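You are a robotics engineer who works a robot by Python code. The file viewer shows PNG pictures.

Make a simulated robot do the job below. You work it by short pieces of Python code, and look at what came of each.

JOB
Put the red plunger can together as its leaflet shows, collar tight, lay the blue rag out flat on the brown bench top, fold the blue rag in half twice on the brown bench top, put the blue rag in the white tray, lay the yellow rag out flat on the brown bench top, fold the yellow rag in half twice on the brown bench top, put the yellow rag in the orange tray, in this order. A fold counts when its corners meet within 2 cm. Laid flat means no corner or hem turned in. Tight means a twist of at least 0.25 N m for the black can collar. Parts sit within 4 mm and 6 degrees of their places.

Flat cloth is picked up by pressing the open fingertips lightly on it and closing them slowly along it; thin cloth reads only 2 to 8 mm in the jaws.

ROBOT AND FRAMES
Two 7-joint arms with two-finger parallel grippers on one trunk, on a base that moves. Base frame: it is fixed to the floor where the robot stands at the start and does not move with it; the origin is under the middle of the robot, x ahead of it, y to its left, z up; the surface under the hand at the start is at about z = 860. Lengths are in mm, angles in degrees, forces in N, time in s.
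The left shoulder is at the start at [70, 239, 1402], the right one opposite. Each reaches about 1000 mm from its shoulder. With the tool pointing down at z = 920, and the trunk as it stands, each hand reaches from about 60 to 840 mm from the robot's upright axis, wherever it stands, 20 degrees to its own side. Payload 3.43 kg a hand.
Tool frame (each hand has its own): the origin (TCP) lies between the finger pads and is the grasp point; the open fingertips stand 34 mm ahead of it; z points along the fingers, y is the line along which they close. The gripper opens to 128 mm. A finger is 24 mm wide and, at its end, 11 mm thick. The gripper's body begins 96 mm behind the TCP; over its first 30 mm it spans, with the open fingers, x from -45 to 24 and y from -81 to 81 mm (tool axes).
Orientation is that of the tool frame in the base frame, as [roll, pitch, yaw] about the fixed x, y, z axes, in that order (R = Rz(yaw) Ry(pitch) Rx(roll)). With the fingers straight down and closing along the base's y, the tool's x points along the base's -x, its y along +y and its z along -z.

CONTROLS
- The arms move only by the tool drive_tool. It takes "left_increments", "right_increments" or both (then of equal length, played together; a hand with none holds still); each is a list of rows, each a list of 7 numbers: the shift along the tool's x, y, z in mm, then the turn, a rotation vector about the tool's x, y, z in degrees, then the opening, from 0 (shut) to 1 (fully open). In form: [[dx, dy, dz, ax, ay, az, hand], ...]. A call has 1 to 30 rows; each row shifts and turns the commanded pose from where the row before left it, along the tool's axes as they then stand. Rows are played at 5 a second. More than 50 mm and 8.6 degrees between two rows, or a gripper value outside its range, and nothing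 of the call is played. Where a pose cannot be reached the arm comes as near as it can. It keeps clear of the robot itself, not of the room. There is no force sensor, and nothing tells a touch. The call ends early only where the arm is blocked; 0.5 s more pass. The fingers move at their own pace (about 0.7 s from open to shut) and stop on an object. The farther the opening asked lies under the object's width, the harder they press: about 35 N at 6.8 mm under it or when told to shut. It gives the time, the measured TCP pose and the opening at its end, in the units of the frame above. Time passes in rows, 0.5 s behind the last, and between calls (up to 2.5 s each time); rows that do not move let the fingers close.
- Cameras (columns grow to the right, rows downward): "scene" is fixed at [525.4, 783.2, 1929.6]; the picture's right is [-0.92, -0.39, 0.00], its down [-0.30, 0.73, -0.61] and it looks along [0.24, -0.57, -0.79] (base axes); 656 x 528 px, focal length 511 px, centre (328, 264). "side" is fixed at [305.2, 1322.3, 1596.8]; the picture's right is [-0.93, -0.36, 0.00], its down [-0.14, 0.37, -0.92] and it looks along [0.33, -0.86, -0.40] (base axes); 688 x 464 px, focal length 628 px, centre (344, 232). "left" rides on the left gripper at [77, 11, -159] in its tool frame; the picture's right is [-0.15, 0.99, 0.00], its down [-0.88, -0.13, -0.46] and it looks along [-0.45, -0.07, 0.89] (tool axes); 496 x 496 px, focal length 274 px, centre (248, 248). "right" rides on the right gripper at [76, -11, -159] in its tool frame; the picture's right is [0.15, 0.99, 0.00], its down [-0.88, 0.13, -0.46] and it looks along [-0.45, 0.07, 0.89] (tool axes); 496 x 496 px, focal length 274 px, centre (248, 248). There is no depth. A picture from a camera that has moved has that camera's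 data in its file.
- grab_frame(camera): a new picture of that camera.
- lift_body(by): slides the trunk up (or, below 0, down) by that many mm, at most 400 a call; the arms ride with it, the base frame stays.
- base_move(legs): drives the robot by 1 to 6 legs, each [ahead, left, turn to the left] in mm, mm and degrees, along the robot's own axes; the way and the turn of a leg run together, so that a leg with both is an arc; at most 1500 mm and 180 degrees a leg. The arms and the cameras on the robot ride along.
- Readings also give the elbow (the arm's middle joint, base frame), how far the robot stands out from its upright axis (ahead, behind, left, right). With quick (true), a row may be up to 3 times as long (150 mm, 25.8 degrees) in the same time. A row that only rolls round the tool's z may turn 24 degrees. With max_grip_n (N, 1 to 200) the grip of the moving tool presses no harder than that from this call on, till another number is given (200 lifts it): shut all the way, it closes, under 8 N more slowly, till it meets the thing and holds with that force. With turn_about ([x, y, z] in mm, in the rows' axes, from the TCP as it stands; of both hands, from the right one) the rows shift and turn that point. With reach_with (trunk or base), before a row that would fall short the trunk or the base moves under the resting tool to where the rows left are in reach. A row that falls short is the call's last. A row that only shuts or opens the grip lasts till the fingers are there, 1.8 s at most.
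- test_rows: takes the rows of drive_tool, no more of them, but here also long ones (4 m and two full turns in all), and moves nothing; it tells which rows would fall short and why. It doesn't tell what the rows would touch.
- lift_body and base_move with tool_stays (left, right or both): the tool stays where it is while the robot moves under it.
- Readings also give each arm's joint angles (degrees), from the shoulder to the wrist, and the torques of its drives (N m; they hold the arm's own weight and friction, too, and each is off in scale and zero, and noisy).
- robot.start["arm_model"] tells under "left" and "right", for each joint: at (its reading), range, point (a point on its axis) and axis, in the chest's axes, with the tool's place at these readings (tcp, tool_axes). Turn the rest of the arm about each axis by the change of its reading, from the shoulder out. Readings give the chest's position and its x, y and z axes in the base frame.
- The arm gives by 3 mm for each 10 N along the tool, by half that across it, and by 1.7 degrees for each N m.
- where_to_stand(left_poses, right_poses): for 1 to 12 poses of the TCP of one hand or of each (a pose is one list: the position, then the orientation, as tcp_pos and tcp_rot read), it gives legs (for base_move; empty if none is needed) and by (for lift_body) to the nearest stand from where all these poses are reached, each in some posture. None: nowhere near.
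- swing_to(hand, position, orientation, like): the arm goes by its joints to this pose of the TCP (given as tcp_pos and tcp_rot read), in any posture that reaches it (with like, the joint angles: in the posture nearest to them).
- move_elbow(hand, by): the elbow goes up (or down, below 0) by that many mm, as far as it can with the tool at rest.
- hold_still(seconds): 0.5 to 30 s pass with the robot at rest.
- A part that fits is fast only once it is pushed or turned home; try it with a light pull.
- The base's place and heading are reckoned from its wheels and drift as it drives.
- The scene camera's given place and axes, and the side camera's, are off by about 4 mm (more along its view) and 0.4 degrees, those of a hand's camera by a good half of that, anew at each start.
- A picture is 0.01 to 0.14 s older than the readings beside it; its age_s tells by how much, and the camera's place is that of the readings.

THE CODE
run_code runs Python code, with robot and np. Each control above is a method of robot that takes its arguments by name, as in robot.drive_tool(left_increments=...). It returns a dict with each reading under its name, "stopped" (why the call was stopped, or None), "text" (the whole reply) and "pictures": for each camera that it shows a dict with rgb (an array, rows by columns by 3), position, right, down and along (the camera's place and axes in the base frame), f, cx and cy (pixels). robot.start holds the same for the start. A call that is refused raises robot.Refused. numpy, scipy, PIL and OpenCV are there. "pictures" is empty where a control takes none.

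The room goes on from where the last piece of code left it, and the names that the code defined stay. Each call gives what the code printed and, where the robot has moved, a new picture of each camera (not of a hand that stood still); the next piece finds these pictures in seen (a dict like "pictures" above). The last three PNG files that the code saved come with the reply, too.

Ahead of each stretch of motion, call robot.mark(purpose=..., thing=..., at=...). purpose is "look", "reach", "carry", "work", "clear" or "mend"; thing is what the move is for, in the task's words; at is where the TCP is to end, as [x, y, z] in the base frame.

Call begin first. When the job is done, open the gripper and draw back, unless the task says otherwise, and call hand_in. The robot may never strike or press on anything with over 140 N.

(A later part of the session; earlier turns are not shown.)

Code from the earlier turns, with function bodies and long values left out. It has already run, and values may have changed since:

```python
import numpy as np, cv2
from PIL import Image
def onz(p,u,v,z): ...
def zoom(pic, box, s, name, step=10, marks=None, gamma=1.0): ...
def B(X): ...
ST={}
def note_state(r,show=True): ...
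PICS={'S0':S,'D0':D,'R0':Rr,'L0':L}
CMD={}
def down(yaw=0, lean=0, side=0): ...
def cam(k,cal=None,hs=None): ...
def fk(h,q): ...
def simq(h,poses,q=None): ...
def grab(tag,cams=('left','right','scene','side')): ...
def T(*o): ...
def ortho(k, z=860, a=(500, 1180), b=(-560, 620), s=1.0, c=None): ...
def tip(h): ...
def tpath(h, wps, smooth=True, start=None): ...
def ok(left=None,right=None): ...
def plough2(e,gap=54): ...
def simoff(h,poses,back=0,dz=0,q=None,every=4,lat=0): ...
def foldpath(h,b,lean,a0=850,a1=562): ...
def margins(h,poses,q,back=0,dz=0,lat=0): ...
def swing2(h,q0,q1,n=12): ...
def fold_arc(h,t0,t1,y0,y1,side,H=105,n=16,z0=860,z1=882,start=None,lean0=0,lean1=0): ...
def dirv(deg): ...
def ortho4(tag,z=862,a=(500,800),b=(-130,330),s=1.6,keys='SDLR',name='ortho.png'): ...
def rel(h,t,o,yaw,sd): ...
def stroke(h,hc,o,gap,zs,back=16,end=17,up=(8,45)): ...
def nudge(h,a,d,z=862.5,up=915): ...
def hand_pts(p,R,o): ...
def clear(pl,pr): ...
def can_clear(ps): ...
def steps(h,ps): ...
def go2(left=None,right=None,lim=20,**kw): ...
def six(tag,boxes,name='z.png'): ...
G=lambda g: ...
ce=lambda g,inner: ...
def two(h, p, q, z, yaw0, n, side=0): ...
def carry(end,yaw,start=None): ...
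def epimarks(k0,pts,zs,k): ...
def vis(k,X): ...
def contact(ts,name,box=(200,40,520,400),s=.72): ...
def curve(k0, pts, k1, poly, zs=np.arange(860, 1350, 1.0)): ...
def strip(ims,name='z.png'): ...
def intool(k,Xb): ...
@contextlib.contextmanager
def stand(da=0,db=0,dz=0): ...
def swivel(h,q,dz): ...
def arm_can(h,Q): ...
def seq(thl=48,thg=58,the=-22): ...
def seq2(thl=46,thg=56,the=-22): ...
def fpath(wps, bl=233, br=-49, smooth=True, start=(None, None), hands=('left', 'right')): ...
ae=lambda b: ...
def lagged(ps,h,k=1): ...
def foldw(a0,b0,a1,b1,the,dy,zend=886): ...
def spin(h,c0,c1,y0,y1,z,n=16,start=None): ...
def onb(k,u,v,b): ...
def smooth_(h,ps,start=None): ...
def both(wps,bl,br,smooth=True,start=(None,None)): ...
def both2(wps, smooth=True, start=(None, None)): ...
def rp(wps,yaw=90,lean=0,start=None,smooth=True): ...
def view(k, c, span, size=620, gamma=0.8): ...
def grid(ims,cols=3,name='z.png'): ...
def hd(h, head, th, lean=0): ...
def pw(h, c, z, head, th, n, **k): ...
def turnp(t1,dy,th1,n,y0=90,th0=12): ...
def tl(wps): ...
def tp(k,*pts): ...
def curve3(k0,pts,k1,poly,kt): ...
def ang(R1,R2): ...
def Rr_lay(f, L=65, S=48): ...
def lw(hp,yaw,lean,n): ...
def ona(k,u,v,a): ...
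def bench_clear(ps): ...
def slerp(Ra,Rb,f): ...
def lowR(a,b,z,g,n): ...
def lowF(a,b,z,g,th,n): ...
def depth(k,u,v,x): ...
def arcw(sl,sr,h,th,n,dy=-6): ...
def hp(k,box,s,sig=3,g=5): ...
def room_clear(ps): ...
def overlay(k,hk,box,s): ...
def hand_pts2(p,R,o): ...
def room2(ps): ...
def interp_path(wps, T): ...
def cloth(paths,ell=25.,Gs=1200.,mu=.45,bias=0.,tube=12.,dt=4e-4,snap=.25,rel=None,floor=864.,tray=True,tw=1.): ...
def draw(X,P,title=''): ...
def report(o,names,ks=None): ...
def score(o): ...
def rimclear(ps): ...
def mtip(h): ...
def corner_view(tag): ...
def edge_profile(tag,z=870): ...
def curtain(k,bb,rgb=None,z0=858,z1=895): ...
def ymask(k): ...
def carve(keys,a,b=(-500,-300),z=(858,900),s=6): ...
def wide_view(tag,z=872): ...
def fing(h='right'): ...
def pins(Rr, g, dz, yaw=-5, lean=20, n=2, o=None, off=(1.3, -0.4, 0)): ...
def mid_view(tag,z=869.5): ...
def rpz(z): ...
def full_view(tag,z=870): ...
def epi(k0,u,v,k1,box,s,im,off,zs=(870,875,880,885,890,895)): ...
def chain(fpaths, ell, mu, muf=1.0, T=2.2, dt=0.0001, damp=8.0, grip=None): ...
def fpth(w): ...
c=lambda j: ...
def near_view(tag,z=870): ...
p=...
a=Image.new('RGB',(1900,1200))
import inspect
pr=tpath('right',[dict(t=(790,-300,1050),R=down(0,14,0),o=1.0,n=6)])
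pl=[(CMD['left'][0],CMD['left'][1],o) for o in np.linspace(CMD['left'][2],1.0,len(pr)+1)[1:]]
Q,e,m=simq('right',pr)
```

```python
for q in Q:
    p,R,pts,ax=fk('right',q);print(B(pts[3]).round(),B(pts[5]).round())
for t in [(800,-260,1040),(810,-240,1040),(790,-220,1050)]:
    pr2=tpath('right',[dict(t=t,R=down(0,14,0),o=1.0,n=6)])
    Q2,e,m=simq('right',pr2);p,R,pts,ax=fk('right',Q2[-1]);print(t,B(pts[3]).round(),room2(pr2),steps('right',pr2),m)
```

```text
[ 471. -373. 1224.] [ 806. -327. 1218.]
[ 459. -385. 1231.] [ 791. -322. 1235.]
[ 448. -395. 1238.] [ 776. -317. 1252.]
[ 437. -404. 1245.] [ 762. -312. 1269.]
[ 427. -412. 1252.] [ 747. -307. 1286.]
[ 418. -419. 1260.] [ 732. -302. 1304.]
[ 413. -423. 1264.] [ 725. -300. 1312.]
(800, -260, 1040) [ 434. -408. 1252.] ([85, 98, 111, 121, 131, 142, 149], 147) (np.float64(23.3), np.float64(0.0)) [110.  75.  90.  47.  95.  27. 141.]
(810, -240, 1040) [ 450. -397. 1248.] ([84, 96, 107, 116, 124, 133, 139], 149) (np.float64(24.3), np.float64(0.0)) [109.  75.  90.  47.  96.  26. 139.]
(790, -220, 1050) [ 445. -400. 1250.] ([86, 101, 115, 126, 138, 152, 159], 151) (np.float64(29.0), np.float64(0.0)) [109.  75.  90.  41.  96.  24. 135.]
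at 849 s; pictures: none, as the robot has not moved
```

```python
pr=tpath('right',[dict(t=(805,-250,1040),R=down(0,14,0),o=1.0,n=6)])
pl=[(CMD['left'][0],CMD['left'][1],o) for o in np.linspace(CMD['left'][2],1.0,len(pr)+1)[1:]]
assert ok(left=pl,right=pr)
robot.mark(purpose='clear',thing='yellow rag',at=[float(x) for x in pr[-1][0]])
r=go2(left=pl,right=pr)
grab(233)
print(ST['stopped'],B(np.array(ST['right_tcp_pos'])),ST['right_finger_gap'],ST['left_finger_gap'],B(np.array(ST['right_elbow'])))
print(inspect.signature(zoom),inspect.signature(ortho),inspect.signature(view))
```

```text
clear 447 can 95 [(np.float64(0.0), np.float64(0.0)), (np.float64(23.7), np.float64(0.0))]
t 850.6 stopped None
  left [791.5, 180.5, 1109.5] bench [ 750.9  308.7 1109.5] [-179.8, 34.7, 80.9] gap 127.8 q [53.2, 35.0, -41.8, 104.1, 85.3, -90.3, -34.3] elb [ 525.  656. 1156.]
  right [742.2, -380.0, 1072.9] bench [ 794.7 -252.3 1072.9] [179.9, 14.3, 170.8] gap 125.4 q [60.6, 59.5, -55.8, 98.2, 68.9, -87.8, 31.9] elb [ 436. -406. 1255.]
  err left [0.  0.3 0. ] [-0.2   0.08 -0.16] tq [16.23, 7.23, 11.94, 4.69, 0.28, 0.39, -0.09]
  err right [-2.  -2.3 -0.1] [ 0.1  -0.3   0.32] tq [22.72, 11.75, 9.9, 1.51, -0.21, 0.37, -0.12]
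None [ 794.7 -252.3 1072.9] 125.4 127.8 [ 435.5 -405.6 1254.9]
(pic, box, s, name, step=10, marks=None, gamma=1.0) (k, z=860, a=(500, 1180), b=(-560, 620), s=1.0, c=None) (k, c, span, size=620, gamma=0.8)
at 851 s; pictures: scene, right, left, side
```

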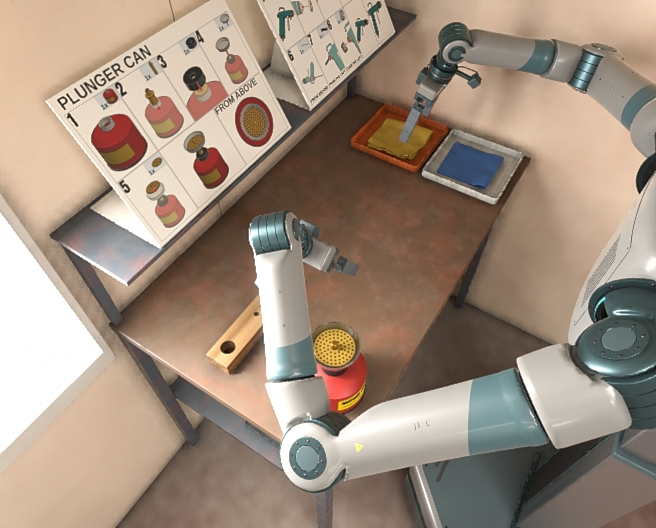

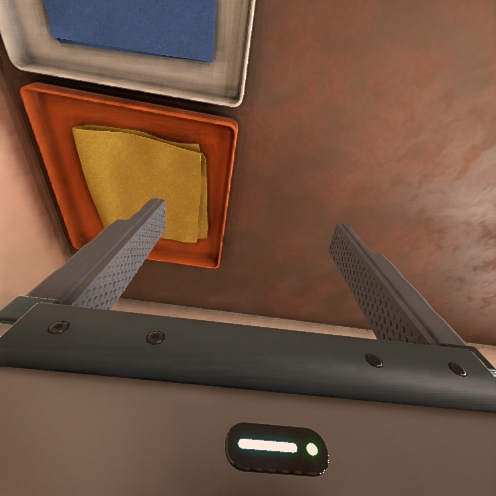

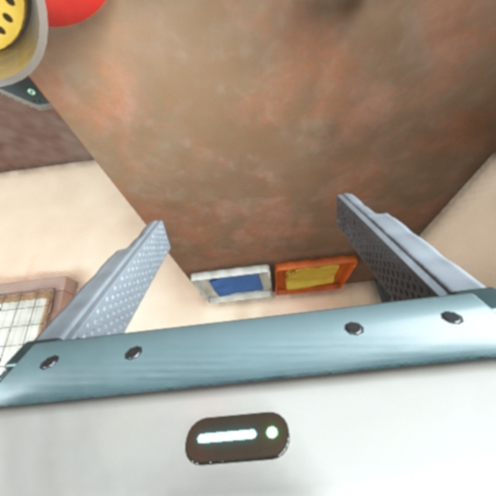

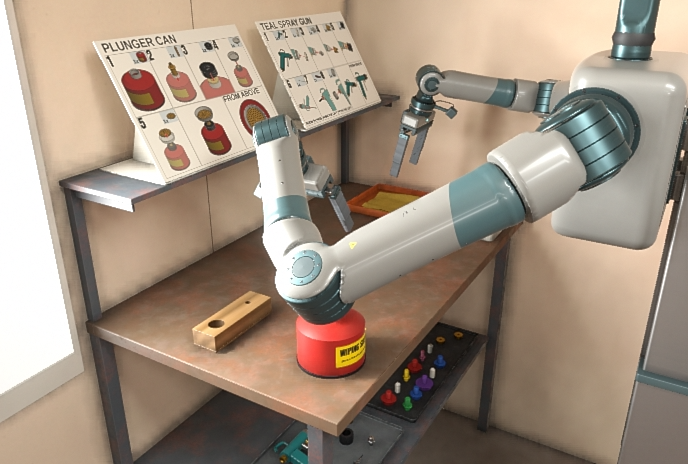

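```python
from PIL import Image
def crop(k,box,s):
    im=Image.fromarray(np.asarray(PICS[k]['rgb']).astype('uint8')).crop(box)
    return im.resize((int(im.width*s),int(im.height*s)),Image.LANCZOS)
a=crop('R233',(0,0,270,290),3.2); b=crop('S233',(335,90,545,215),4.2); c=crop('S233',(290,305,400,425),3.3)
H=max(a.height,b.height+c.height); o=Image.new('RGB',(a.width+b.width,H)); o.paste(a,(0,0)); o.paste(b,(a.width,0)); o.paste(c,(a.width,b.height)); o.save('final.png')
```

```text
at 851 s; pictures: final.png
```

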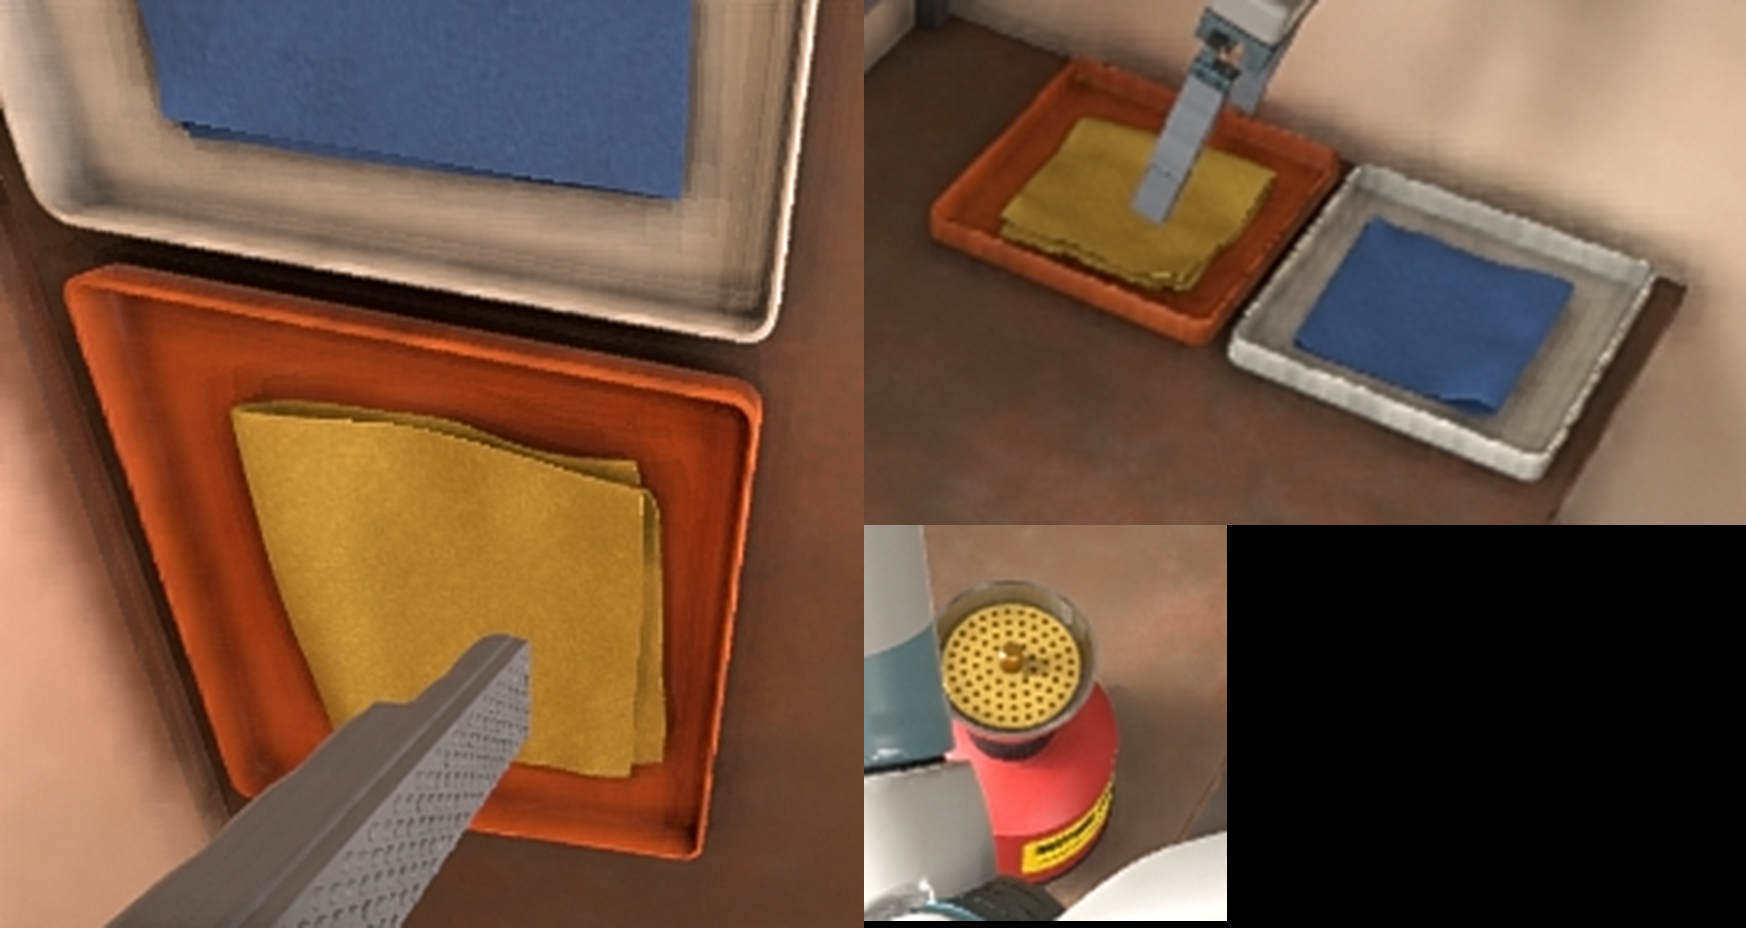

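Request:
hand_in()

```text
Handed in.
```

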